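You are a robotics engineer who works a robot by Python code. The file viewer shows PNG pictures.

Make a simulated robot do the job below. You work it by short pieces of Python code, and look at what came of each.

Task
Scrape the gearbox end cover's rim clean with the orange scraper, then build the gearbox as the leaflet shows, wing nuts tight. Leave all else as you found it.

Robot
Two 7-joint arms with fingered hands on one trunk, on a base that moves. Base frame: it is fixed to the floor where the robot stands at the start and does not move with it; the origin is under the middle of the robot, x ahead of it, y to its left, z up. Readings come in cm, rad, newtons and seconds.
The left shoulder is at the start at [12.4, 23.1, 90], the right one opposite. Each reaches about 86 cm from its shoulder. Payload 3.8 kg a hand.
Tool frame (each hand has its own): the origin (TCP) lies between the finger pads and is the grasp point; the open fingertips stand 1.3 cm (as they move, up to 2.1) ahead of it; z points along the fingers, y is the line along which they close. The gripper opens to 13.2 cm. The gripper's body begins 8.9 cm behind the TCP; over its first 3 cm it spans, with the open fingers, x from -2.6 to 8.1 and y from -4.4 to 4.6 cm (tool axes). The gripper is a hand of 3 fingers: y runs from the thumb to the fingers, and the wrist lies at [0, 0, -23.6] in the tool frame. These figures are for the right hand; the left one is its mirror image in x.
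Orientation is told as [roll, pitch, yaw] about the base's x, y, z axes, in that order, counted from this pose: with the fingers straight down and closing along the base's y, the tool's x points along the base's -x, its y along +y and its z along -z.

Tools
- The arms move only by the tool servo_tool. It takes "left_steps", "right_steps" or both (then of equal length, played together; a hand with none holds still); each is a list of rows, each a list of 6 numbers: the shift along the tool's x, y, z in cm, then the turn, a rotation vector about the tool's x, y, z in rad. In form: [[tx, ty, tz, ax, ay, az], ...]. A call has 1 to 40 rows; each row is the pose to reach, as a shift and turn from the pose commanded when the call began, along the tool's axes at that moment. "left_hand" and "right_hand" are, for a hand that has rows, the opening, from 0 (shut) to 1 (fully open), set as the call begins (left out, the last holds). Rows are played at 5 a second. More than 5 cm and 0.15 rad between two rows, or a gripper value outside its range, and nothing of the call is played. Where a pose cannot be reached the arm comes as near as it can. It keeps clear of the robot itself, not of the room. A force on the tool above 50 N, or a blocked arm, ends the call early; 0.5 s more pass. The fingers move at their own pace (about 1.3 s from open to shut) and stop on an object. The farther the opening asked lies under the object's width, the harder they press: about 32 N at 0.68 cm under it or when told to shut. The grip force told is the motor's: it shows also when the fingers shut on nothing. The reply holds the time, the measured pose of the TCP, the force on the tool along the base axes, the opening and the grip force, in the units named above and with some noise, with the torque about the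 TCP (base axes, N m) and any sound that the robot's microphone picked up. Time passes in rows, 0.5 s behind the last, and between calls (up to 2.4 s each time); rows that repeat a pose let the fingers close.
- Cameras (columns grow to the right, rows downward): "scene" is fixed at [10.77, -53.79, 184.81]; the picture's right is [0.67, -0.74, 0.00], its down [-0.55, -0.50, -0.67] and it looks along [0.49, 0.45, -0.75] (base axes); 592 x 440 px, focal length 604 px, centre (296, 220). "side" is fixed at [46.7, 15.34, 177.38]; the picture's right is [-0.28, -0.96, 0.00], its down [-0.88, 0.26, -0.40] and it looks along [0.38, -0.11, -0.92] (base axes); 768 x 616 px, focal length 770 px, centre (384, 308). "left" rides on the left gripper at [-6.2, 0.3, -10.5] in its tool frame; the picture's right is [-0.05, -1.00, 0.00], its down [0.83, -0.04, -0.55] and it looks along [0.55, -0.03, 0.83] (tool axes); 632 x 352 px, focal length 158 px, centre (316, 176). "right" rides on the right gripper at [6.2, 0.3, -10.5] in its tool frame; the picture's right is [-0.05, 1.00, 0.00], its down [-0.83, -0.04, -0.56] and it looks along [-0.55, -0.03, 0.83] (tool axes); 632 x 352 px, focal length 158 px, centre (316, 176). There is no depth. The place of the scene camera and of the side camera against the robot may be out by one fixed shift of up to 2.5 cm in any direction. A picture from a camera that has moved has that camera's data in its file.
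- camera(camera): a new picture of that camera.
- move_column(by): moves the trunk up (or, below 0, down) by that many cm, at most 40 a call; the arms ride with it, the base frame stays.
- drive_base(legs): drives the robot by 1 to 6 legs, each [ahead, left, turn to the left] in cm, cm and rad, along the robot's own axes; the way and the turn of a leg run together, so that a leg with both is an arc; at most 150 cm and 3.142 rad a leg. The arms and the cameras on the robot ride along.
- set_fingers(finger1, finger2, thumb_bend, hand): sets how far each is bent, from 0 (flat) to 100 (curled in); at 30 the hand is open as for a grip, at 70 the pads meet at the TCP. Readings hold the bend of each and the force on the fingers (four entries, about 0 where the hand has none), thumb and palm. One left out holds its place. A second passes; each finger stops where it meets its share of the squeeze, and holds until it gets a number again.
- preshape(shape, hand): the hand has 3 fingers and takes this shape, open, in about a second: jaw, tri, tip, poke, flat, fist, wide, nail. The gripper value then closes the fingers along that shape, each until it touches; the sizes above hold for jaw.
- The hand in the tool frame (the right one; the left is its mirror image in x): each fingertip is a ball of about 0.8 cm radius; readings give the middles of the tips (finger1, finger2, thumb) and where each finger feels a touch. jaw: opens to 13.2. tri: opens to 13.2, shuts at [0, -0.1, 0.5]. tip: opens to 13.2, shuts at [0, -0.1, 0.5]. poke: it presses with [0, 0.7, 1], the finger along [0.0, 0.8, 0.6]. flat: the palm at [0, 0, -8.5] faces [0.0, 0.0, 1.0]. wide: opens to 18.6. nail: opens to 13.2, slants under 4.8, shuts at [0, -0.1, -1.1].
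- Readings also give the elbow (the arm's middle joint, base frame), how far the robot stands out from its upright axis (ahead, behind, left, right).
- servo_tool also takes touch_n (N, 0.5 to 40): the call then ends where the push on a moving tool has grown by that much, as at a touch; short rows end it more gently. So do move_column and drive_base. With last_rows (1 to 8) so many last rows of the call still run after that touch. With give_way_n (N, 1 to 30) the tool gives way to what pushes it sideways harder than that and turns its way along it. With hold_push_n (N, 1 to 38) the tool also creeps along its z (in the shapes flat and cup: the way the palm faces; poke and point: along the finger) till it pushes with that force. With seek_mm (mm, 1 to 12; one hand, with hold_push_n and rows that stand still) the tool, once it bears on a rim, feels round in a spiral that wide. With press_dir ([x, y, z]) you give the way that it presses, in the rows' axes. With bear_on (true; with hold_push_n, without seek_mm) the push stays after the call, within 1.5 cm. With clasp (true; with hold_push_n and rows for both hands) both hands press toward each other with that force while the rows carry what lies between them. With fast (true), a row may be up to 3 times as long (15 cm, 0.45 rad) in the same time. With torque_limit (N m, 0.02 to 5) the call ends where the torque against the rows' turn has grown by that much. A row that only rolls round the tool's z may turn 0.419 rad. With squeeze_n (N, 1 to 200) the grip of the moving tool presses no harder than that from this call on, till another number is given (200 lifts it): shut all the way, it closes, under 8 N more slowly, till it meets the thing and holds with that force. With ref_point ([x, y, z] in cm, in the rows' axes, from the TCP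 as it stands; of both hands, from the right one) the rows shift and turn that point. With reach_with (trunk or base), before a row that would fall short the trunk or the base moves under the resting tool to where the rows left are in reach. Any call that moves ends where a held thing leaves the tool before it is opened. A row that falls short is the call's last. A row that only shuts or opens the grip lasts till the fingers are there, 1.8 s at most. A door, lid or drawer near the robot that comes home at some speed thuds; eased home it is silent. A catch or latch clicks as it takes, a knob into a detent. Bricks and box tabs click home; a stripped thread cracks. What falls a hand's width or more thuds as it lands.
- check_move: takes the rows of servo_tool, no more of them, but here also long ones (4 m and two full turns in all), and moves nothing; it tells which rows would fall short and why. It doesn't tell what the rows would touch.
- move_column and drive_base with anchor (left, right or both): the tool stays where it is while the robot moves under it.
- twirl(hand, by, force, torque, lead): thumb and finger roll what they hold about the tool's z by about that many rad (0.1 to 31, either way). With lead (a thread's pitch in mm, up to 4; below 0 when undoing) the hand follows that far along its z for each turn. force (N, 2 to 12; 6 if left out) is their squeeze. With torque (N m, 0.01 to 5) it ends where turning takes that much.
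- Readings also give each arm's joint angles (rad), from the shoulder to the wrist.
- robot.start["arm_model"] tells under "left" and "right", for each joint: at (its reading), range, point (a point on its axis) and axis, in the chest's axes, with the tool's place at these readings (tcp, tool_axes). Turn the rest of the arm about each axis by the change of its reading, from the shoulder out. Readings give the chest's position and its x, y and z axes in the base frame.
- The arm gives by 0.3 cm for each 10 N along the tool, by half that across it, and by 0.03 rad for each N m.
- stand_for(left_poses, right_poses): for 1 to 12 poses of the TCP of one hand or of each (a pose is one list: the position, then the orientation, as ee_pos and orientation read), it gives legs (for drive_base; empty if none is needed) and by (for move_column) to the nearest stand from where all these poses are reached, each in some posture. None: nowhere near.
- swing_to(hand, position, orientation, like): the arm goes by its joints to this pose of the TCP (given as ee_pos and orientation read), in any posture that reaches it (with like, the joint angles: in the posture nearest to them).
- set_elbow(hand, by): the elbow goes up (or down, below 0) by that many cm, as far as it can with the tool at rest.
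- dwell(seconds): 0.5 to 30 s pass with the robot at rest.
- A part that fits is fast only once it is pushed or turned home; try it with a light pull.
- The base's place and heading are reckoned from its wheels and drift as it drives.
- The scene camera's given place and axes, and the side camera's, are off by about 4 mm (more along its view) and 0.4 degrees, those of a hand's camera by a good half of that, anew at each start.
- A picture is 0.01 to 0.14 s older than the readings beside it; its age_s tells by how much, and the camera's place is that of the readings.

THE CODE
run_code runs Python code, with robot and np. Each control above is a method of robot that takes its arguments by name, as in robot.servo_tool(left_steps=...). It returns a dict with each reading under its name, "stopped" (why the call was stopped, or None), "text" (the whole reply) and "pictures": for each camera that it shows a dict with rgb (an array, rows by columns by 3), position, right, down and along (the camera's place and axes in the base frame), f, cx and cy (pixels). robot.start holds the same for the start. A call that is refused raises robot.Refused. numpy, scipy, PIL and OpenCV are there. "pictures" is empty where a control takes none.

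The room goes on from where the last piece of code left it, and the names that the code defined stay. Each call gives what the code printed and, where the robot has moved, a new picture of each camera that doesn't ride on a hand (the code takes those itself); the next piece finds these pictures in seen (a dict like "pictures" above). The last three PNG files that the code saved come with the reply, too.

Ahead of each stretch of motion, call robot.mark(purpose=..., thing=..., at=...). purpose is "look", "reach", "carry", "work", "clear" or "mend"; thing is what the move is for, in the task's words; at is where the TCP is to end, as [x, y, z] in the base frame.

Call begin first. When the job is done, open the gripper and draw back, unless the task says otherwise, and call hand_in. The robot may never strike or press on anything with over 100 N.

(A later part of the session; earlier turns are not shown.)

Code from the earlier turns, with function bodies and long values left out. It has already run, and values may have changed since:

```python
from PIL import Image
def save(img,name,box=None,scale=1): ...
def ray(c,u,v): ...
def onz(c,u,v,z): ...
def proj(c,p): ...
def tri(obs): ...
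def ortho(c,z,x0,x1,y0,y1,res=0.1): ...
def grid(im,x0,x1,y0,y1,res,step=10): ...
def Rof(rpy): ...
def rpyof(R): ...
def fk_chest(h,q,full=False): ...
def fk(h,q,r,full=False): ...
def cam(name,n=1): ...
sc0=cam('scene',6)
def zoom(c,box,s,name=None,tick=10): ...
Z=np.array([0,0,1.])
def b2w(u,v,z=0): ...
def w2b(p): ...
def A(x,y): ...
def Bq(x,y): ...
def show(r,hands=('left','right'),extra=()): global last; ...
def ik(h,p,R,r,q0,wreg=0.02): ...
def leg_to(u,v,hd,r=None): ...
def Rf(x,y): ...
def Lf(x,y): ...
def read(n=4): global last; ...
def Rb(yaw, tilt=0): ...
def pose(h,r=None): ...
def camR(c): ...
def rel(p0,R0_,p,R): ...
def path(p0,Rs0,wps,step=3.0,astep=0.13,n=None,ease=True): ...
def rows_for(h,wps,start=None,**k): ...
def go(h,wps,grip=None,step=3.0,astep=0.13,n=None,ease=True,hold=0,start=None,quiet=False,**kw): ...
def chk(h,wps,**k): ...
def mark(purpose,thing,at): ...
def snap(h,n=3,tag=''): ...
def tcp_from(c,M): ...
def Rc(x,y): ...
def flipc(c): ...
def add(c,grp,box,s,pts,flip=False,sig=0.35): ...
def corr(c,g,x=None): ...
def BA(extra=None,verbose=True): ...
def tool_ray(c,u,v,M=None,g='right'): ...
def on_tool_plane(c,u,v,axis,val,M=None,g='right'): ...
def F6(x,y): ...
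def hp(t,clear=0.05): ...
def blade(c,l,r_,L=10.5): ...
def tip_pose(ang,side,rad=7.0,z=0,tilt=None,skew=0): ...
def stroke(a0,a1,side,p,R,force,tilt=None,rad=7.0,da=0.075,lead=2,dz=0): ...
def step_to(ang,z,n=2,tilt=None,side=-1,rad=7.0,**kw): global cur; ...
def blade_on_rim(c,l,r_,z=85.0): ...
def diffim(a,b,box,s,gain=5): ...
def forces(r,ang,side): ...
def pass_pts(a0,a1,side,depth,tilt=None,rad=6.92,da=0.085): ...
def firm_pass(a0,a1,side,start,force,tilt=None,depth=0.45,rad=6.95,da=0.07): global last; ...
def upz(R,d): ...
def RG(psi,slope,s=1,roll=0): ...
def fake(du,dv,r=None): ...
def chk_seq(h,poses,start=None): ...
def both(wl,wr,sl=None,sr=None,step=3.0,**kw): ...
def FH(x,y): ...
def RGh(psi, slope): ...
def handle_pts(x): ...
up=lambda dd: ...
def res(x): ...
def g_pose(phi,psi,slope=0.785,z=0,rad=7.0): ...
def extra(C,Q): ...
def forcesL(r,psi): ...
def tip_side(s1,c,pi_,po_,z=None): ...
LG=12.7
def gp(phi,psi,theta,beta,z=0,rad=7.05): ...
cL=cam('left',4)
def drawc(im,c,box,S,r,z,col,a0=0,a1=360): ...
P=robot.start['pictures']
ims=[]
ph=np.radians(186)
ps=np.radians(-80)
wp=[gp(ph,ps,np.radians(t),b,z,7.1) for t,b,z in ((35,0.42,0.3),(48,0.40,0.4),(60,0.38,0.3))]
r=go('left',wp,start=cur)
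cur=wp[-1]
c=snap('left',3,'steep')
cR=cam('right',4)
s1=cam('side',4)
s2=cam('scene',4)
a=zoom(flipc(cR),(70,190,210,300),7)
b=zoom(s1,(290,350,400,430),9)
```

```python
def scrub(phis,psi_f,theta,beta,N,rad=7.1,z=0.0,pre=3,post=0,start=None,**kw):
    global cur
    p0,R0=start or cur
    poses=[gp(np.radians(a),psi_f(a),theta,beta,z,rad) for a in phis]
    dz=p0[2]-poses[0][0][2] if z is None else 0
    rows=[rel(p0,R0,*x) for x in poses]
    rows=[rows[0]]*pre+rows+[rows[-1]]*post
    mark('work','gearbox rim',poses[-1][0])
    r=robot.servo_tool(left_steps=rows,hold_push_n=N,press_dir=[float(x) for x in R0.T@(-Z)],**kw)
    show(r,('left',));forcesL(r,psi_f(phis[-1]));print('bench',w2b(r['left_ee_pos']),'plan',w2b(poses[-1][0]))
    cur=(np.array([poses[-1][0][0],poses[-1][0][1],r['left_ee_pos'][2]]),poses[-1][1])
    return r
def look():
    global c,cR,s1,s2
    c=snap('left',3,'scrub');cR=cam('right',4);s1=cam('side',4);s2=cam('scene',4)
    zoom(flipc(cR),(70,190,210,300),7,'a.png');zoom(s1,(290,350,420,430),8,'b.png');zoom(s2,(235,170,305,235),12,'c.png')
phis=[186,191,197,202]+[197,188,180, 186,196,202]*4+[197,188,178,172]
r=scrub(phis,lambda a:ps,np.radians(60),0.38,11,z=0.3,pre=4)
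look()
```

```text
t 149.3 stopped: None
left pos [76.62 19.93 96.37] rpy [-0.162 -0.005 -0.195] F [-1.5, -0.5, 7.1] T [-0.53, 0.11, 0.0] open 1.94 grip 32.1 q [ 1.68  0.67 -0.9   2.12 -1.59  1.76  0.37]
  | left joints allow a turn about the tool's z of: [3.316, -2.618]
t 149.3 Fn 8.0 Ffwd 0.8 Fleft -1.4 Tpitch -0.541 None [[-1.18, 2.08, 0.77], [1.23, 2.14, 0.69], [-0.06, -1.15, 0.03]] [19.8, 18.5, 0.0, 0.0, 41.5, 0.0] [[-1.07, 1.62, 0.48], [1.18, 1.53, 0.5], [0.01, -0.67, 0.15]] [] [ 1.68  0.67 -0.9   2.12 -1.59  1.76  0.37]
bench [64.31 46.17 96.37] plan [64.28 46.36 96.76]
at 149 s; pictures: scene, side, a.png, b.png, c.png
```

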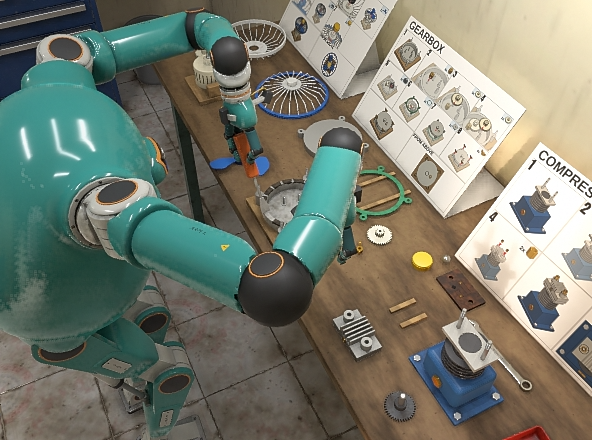

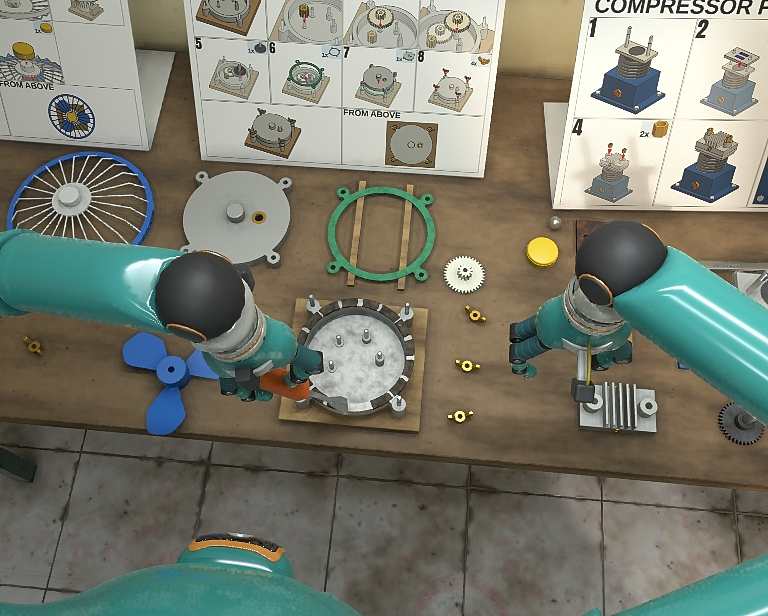

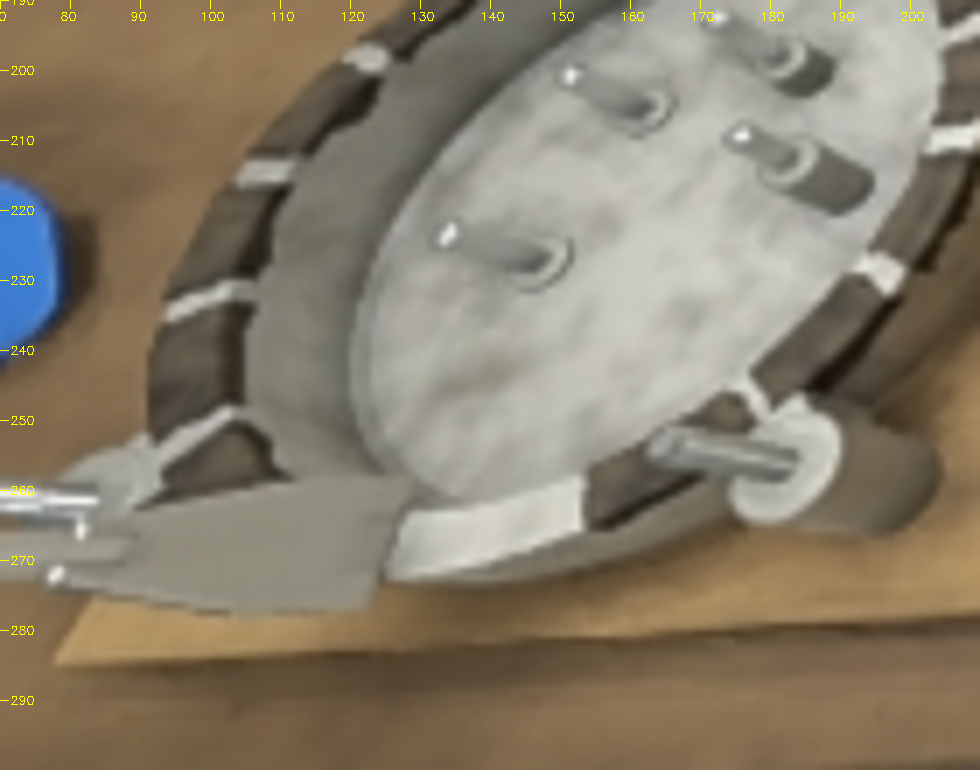

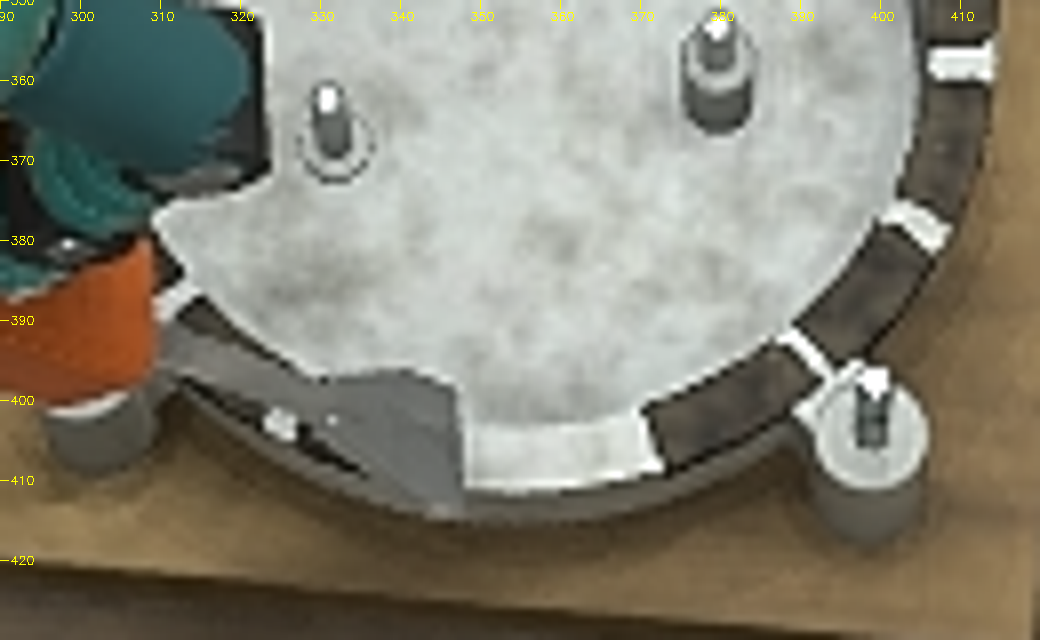

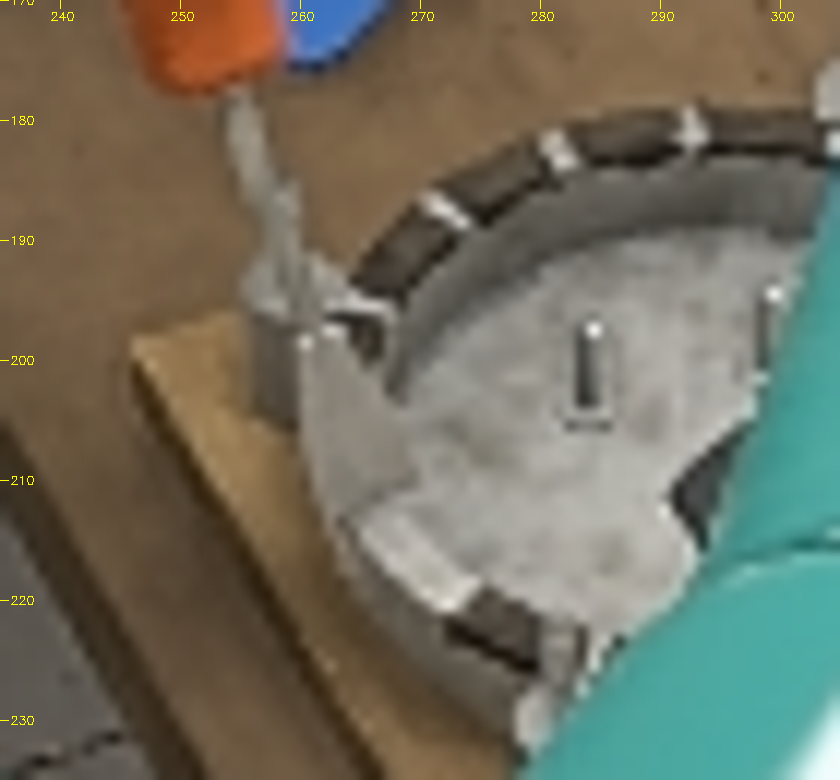

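```python
TH60=np.radians(60)
psf=lambda a:np.radians(a+92)
for phis in (np.arange(172,-1,-8.0),np.arange(172,361,8.0)):
    poses=[gp(np.radians(a),psf(a),TH60,0.38,0,7.1) for a in phis]
    chk_seq('left',poses)
for k,v in robot.start['arm_model']['left'].items():
    print(k,v)
```

```text
left hand would fall short: row 19, 20, 21, 22 (row 19: joint 7 at its end (1 is at the shoulder); short by 1.5 cm and 0.157 rad; another posture of the arm reaches the last pose; with reach_with the robot looks for a place from which the rows are in reach)
left fingertips at the last pose, as now bent (base frame): [[85.2, 1.3, 94.7], [87.5, 0.7, 94.7], [87.2, 3.9, 95.9]]
every row is in reach
left fingertips at the last pose, as now bent (base frame): [[83.9, 0.9, 94.7], [86.1, 0.0, 94.7], [86.2, 3.2, 95.9]]
at [2.96008, 1.21213, -1.48475, 1.53013, -0.93462, 2.00992, -0.50039]
range [[-1.15192, 2.96706], [-0.40143, 2.56563], [-2.56563, 2.56563], [0.03491, 2.51327], [-2.86234, 2.86234], [-2.00713, 2.00713], [-3.00197, 3.00197]]
point [[2.0, 17.39, 0.0], [2.37, 23.1, 3.87], [3.44, 28.68, 11.69], [6.1, 39.3, 31.64], [7.02, 33.56, 39.75], [8.27, 17.53, 52.04], [11.78, 17.51, 47.8]]
axis [[0.0, -0.9553, -0.2955], [-0.9836, -0.0534, 0.1725], [-0.1105, -0.5776, -0.8088], [0.9922, -0.0168, -0.1236], [-0.0622, 0.7921, -0.6073], [0.6764, 0.4809, 0.5579], [-0.6378, 0.0036, 0.7702]]
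slides [False, False, False, False, False, False, False]
tcp [23.35, 17.45, 33.83]
tool_axes [[-0.7702, -0.0014, -0.6378], [0.0013, 1.0, -0.0036], [0.6378, -0.0036, -0.7702]]
at 149 s; pictures: scene, side
```

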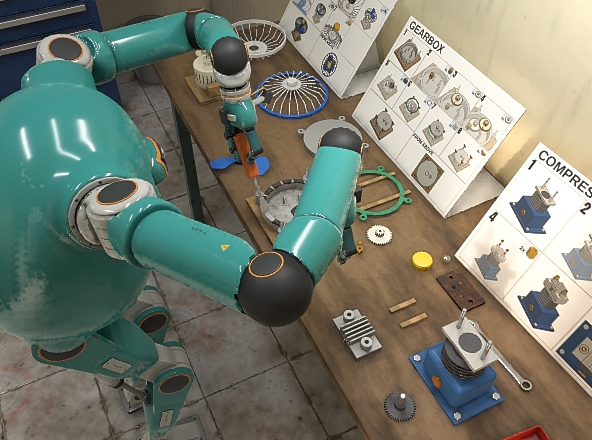

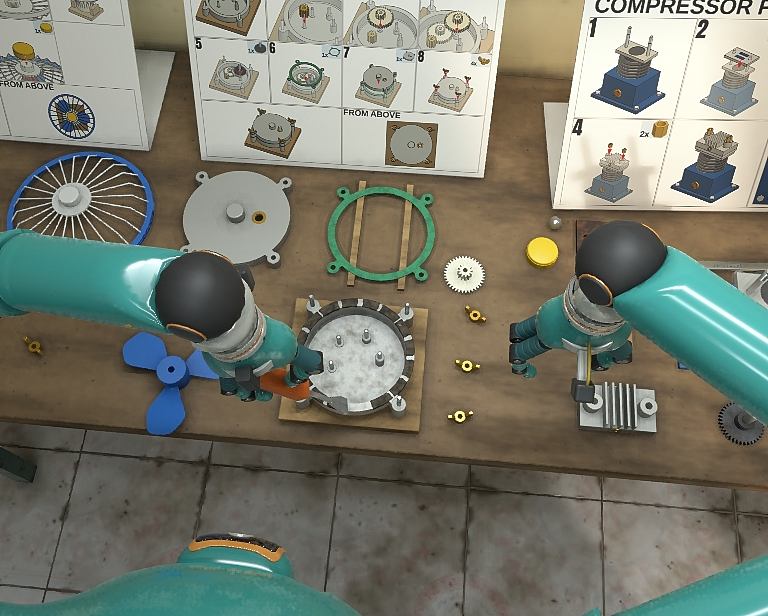

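```python
psf=lambda a:np.radians(a+93)
def zrel(): return cur[0][2]-gp(0,0,TH60,0.38,0,7.1)[0][2]
def look():
    global c,cR,s1,s2
    c=snap('left',3,'scrub');cR=cam('right',4);s1=cam('side',4);s2=cam('scene',4)
    zoom(flipc(cR),(70,160,230,300),6,'a.png');zoom(s1,(280,285,430,430),7,'b.png');zoom(s2,(240,165,340,245),10,'c.png')
phis=[172,171,168]+list(np.linspace(162,44,16))+[40,38]
print(zrel())
r=scrub(phis,lambda a:np.radians(a+93+np.interp(a,[150,172],[0,15])),TH60,0.38,11,z=zrel(),pre=0)
look()
```

```text
-0.09492047356438604
Traceback (most recent call last):
  File "code85", line 9, in <module>
    r=scrub(phis,lambda a:np.radians(a+93+np.interp(a,[150,172],[0,15])),TH60,0.38,11,z=zrel(),pre=0)
  File "code83", line 9, in scrub
    r=robot.servo_tool(left_steps=rows,hold_push_n=N,press_dir=[float(x) for x in R0.T@(-Z)],**kw)
Refused: row 4 steps farther than a row can; nothing moved
at 149 s; pictures: scene, side
```

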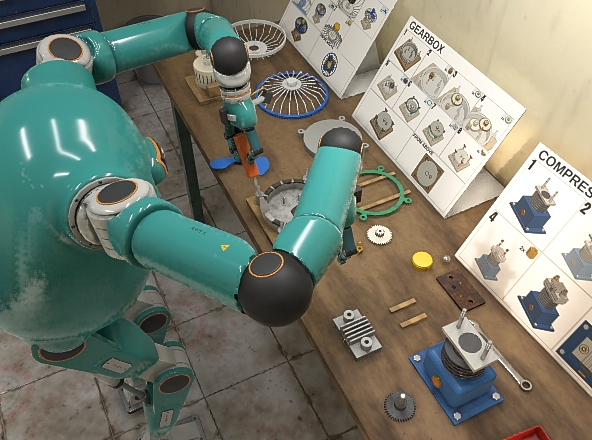

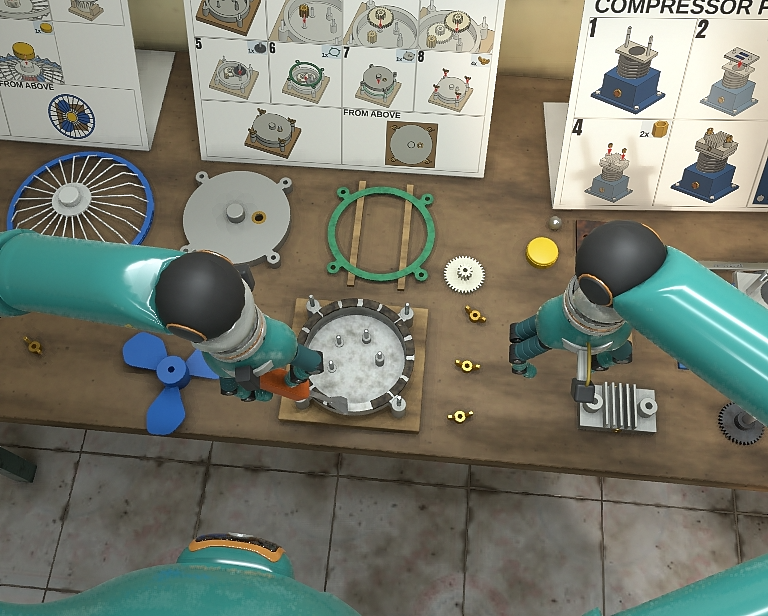

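```python
def scrub2(pp,N,theta=TH60,beta=0.38,rad=7.1,**kw):
    global cur,cpp
    p0,R0=cur;z=p0[2]-gp(0,0,theta,beta,0,rad)[0][2]
    seq=[];prev=cpp
    for x in pp:
        n=max(1,int(np.ceil(abs(x[1]-prev[1])/8.4)))
        seq+=[(prev[0]+(x[0]-prev[0])*k/n,prev[1]+(x[1]-prev[1])*k/n) for k in range(1,n+1)];prev=x
    poses=[gp(np.radians(a),np.radians(b),theta,beta,z,rad) for a,b in seq]
    rows=[rel(p0,R0,*x) for x in poses];print('rows',len(rows))
    mark('work','gearbox rim',poses[-1][0])
    r=robot.servo_tool(left_steps=rows,hold_push_n=N,press_dir=[float(x) for x in R0.T@(-Z)],**kw)
    show(r,('left',));forcesL(r,np.radians(seq[-1][1]));print('bench',w2b(r['left_ee_pos']),'plan',w2b(poses[-1][0]))
    cur=(np.array([poses[-1][0][0],poses[-1][0][1],r['left_ee_pos'][2]]),poses[-1][1]);cpp=seq[-1]
    return r
cpp=(172,280)
pp=[(171,275),(168,267),(164,259)]+[(a,a+93) for a in np.linspace(158,46,15)]+[(41,134),(38,131)]
r=scrub2(pp,11)
look()
```

```text
rows 20
t 153.7 stopped: None
left pos [90.22  7.22 95.45] rpy [-0.186 -0.001 -2.793] F [-0.9, 1.8, 10.9] T [1.0, 0.47, 0.04] open 2.13 grip 32.0 q [ 2.03  0.15 -1.13  0.71 -1.64  1.88 -3.01]
  | left joints allow a turn about the tool's z of: [0.0, -5.934]
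t 153.7 Fn 11.8 Ffwd 2.0 Fleft 0.2 Tpitch -1.100 None [[-1.22, 1.89, 0.62], [1.19, 1.96, 0.6], [0.1, -1.39, 0.0]] [20.2, 22.0, 0.0, 0.0, 49.2, 0.0] [[-1.09, 1.36, 0.37], [1.1, 1.52, 0.37], [-0.01, -0.98, 0.27]] [] [ 2.03  0.15 -1.13  0.71 -1.64  1.88 -3.01]
bench [81.57 39.21 95.45] plan [81.81 39.01 96.37]
at 154 s; pictures: scene, side, a.png, b.png, c.png
```

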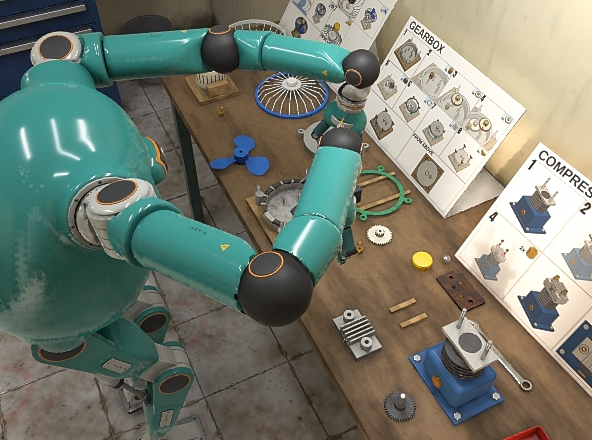

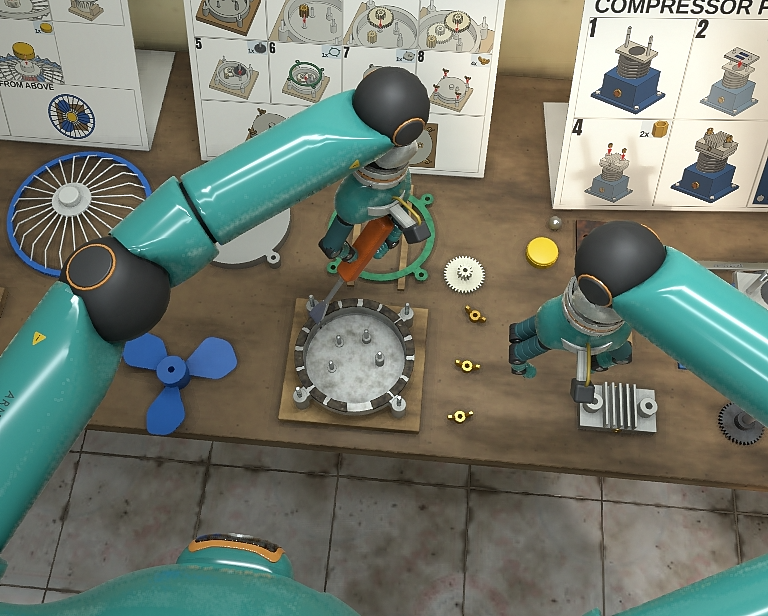

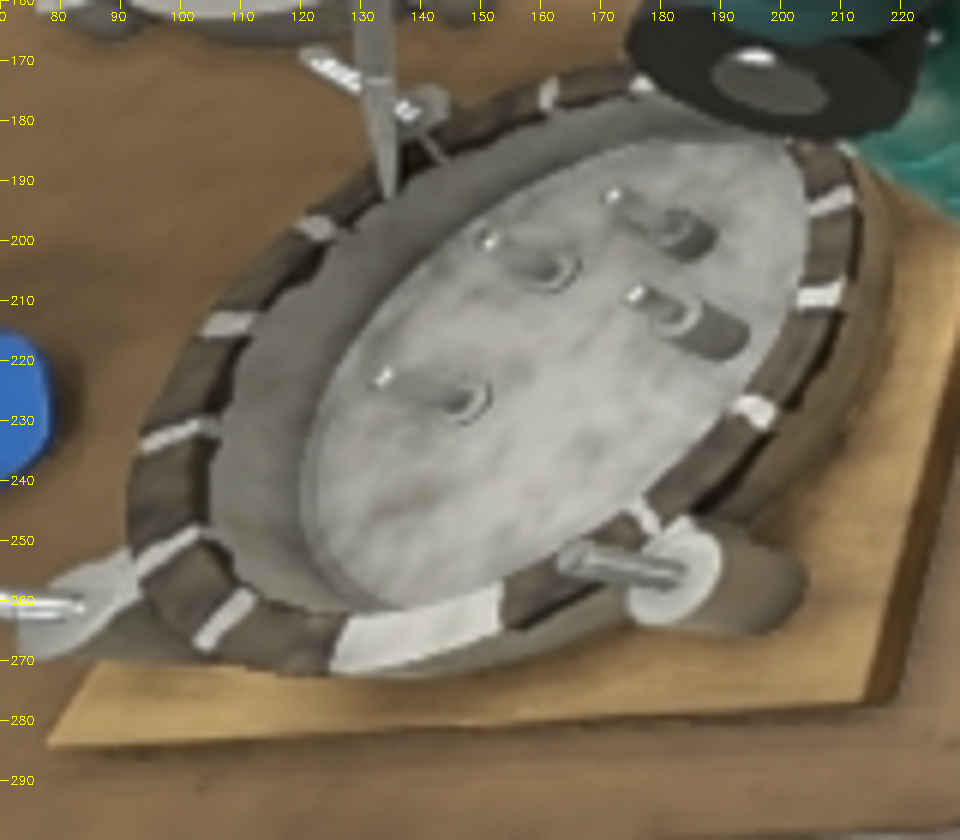

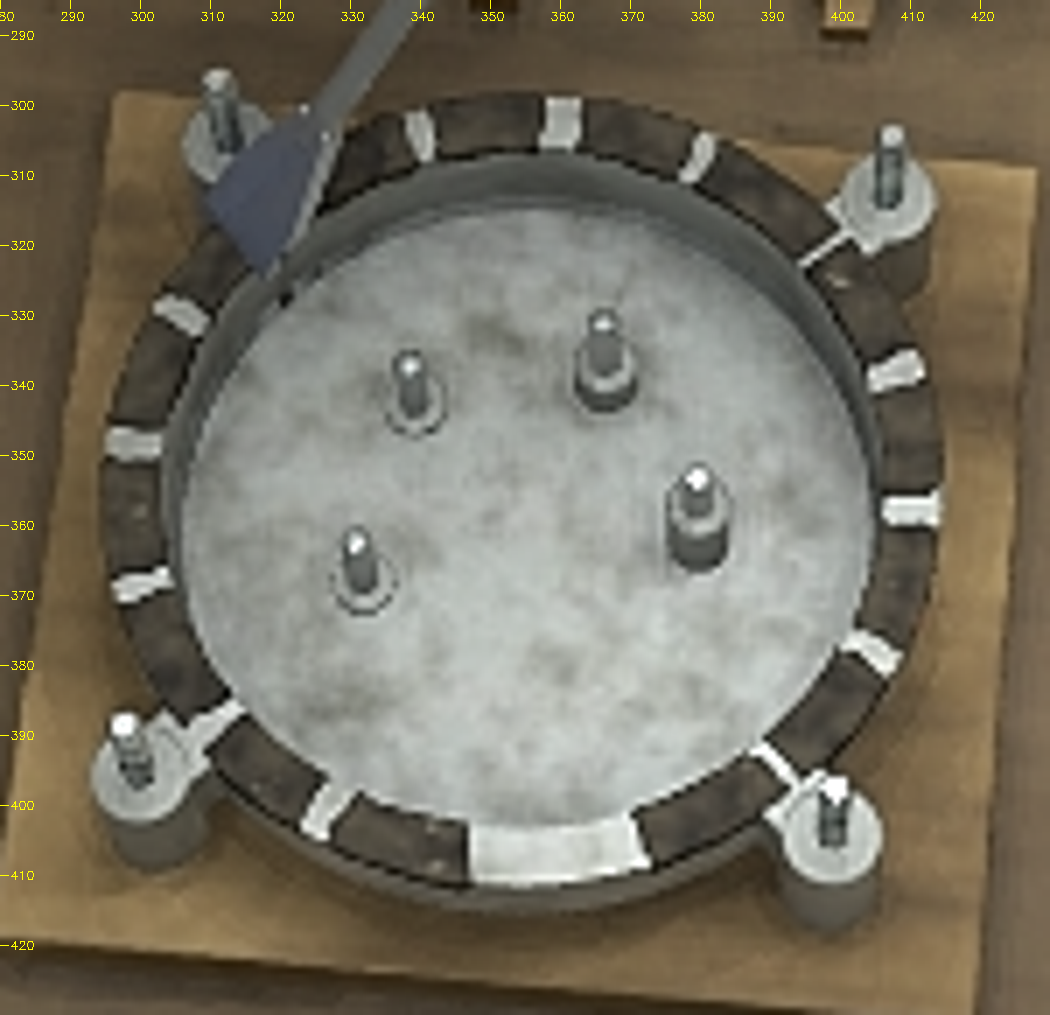

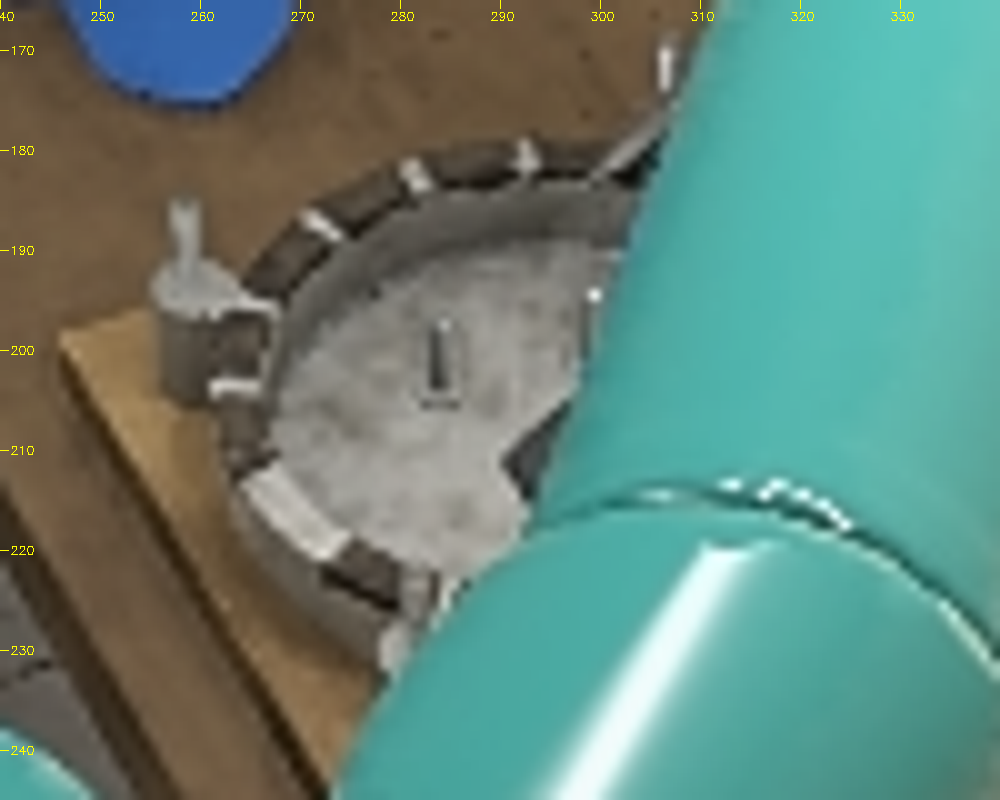

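```python
zoom(s1,(295,285,345,340),18,'a.png')
t=tip_side(s1,c,(317.7,324.8),(308.8,314.8))
print(c['r']['left_fingertips'])
Image.fromarray(c['rgb']).resize((1264,704),Image.BICUBIC).save('b.png')
```

```text
tipG [-0.21 -5.84 11.8 ] L 12.77 beta 0.475 theta 52.3 phi 54.2 rad 7.11 w 1.84
[[-1.22, 1.89, 0.62], [1.19, 1.96, 0.6], [0.1, -1.39, 0.0]]
at 154 s; pictures: a.png, b.png
```

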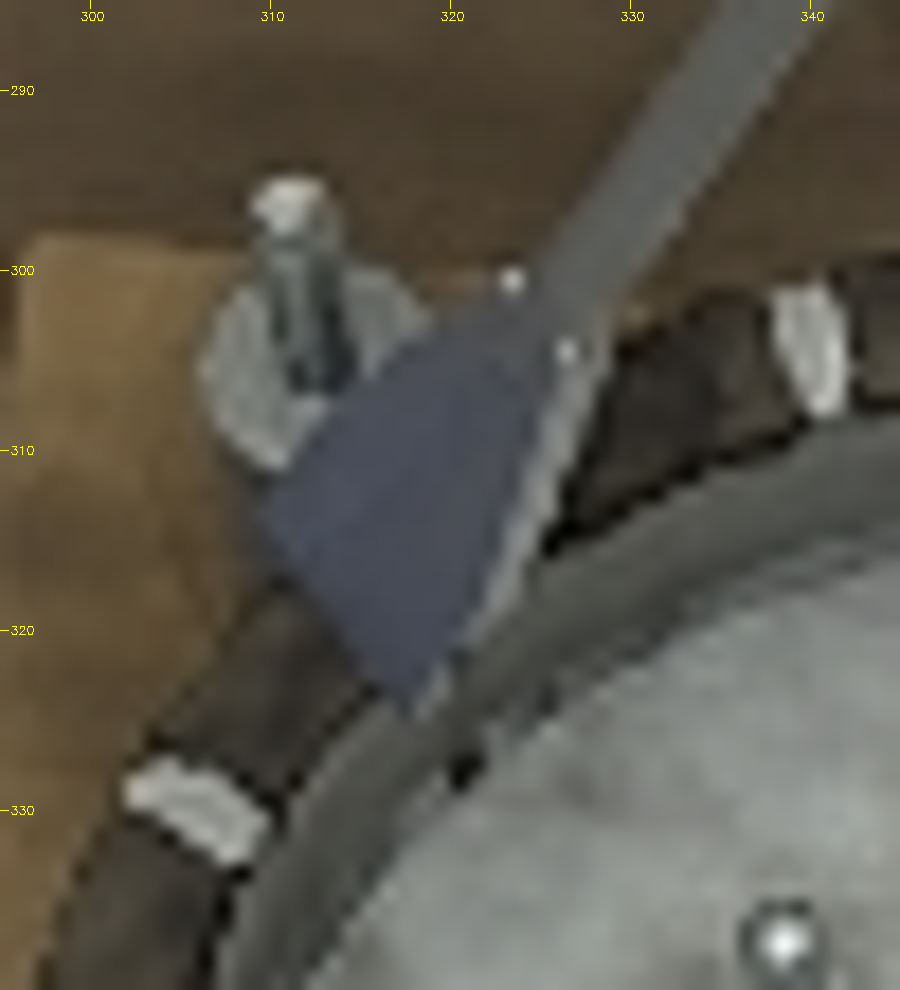

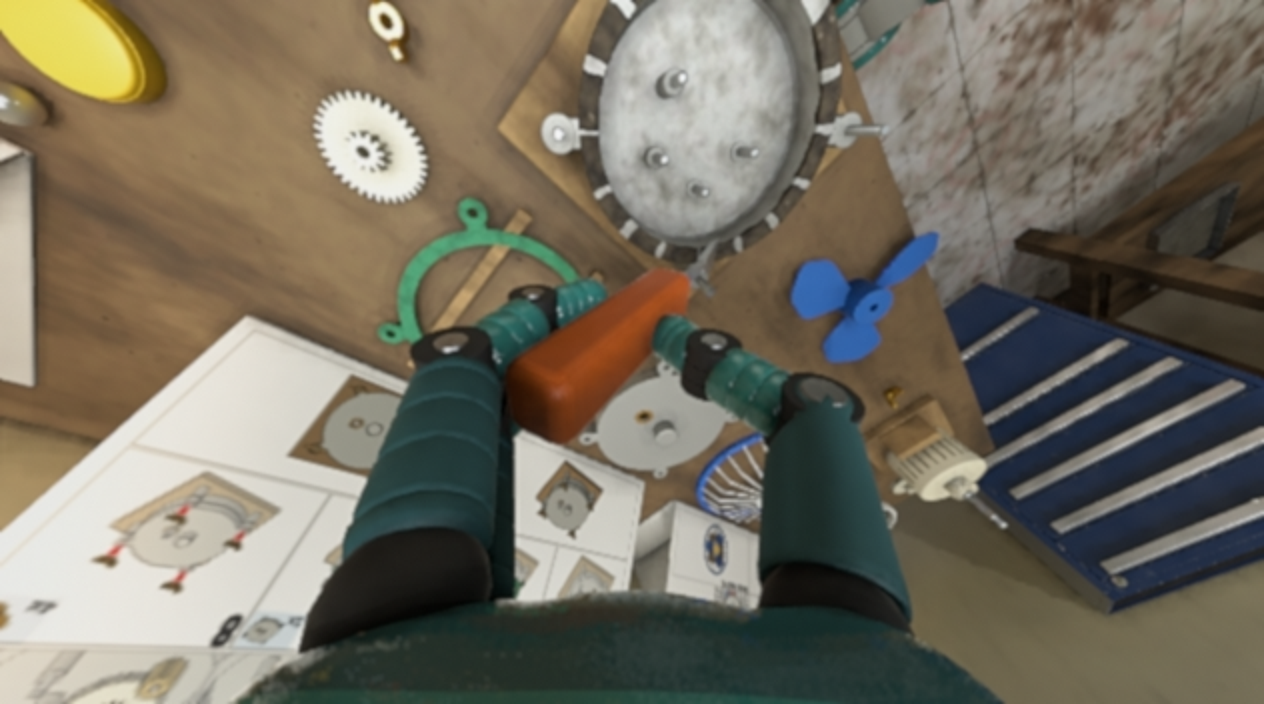

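```python
pp=[(41,134),(46,139)]+[(a,a+93) for a in np.linspace(53,180,17)]+[(184,277),(186,279)]
r=scrub2(pp,11)
look()
```

```text
rows 21
t 158.4 stopped: None
left pos [76.33 18.6  96.78] rpy [-0.148 -0.008 -0.216] F [1.8, 3.9, 10.1] T [-0.13, 0.05, 0.03] open 1.79 grip 31.9 q [ 1.76  0.65 -0.97  2.07 -1.56  1.71  0.36]
  | left joints allow a turn about the tool's z of: [3.316, -2.618]
t 158.4 Fn 11.0 Ffwd -4.2 Fleft 0.9 Tpitch -0.138 None [[-1.18, 2.11, 0.67], [1.23, 0.89, 0.16], [0.03, -0.82, -0.08]] [23.1, 13.7, 0.0, 0.1, 30.5, 0.1] [[-0.97, 1.71, 0.53], [0.68, 0.7, 0.18], [-0.25, -0.37, -0.01]] [] [ 1.76  0.65 -0.97  2.07 -1.56  1.71  0.36]
bench [64.52 44.83 96.78] plan [64.36 44.64 95.45]
at 158 s; pictures: scene, side, a.png, b.png, c.png
```

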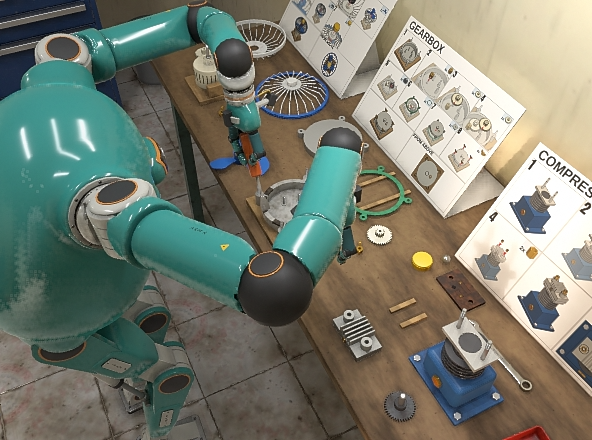

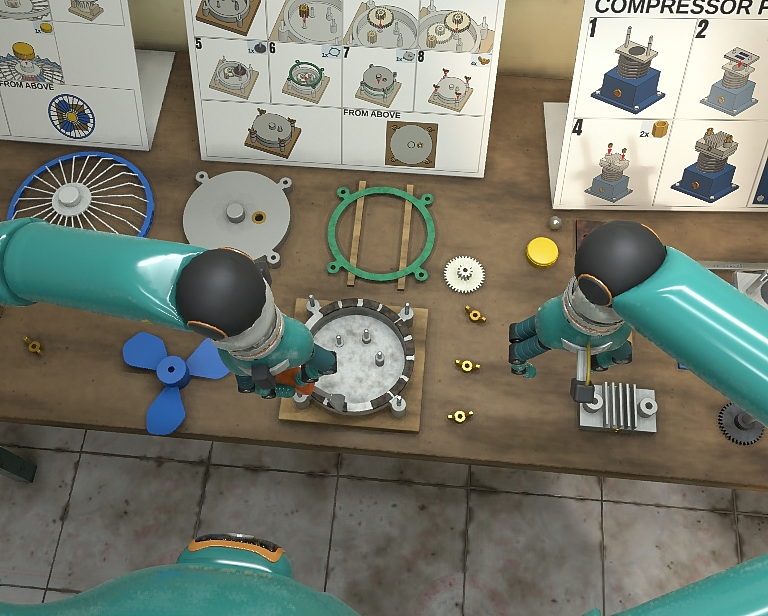

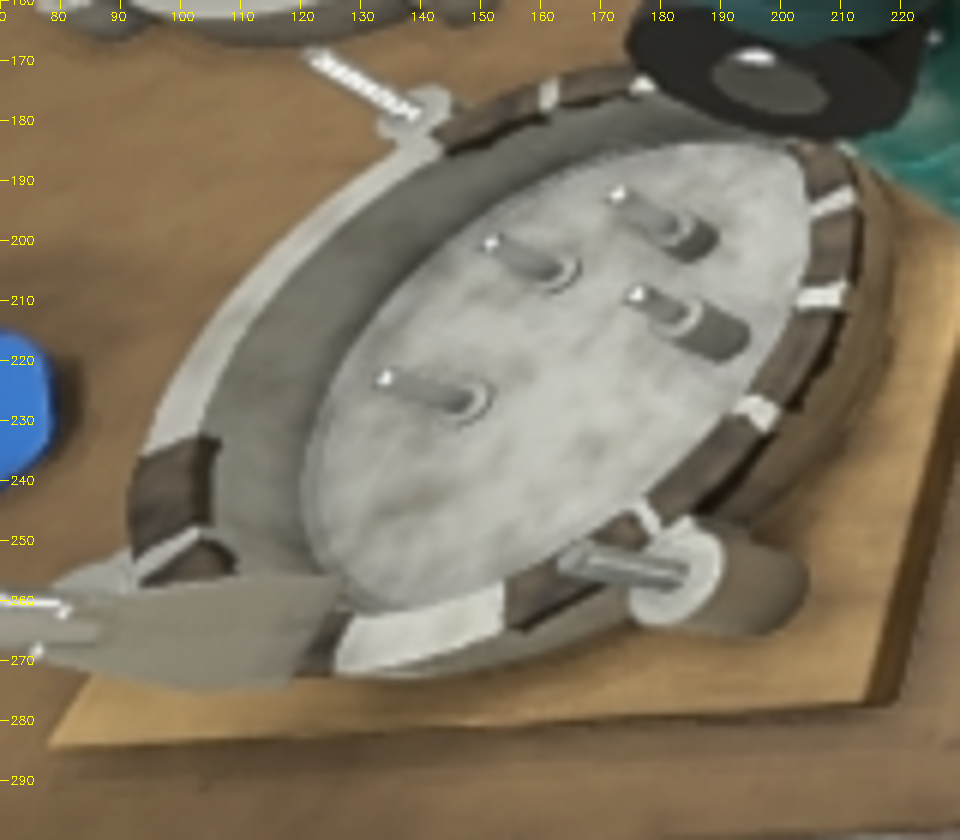

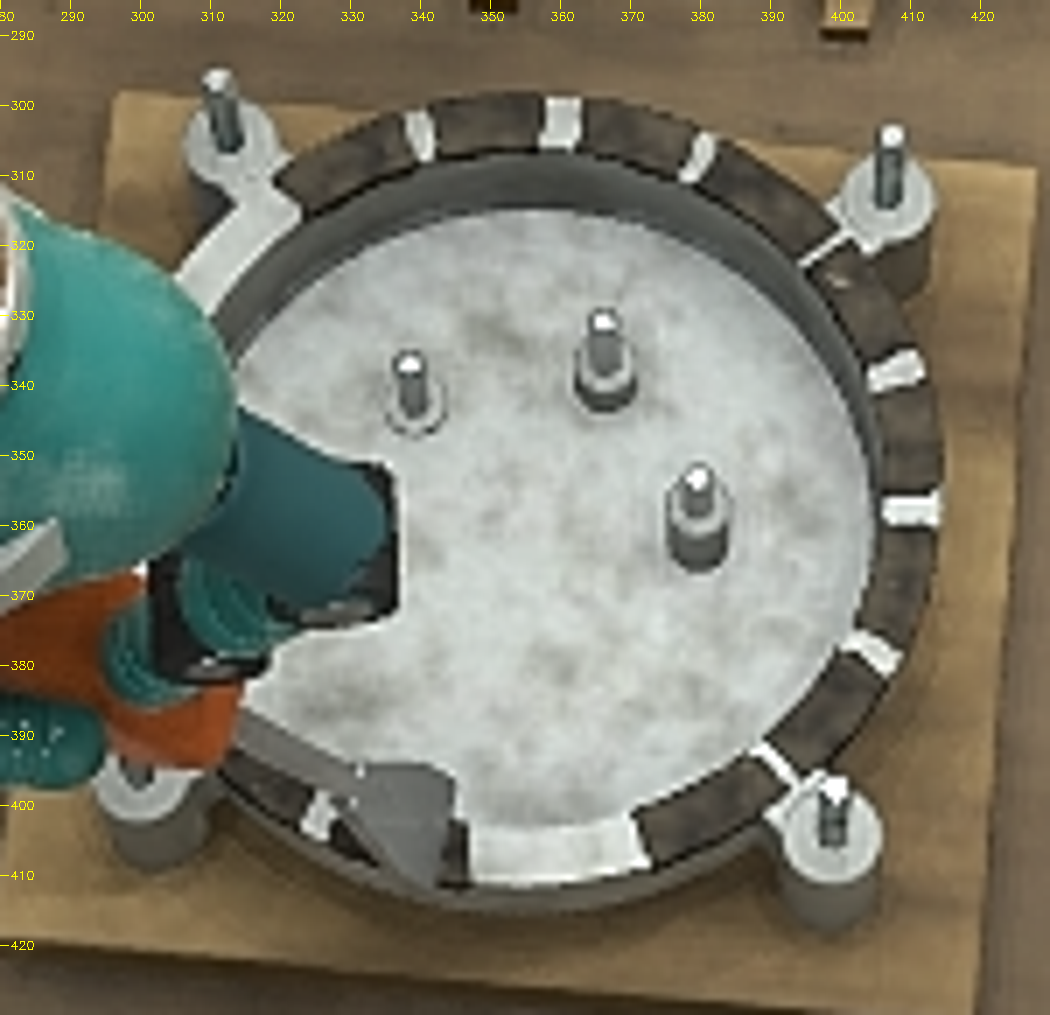

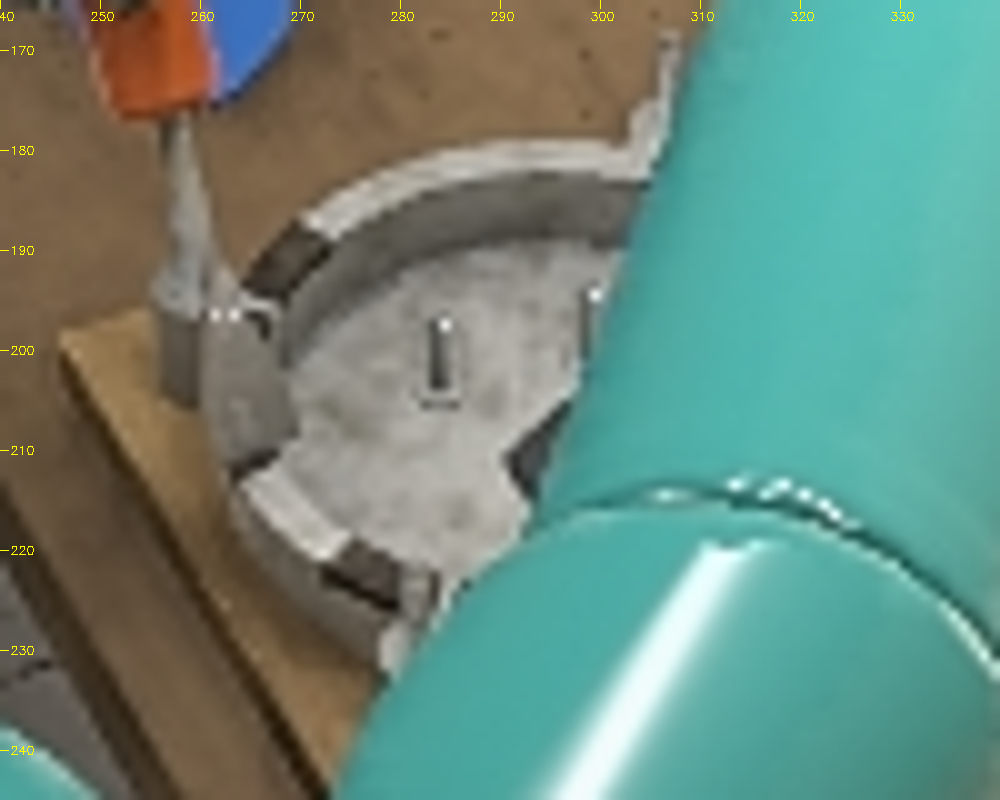

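```python
zoom(c,(200,80,440,300),5,'a.png')
zoom(s1,(280,355,360,425),12,'b.png')
Image.fromarray(flipc(cR)['rgb'][150:352,0:240]).resize((1200,1010),Image.BICUBIC).save('c.png')
for nm,pts in (('inner',[(126.5,256),(344.8,396.5),(268.8,208)]),('outer',[(118,274),(342,411.5),(262.5,212)])):
    p,e=tri([(corr(cR,'right'),632-pts[0][0],352-pts[0][1]),(corr(s1,'side'),*pts[1]),(corr(s2,'scene'),*pts[2])])
    print(nm,w2b(p),e)
t=tip_side(s1,c,(344.8,396.5),(342,411.5))
```

```text
inner [66.39 40.07 85.33] [array([ 2.1, -1.7]), array([-0.6,  0.1]), array([1.2, 0.3])]
outer [64.64 40.19 84.89] [array([-0.1, -0.6]), array([-0.1, -0.2]), array([ 0.2, -0.1])]
tipG [-0.1  -2.98 12.3 ] L 12.22 beta 0.247 theta 67.5 phi 173.5 rad 6.78 w 1.94
at 158 s; pictures: a.png, b.png, c.png
```

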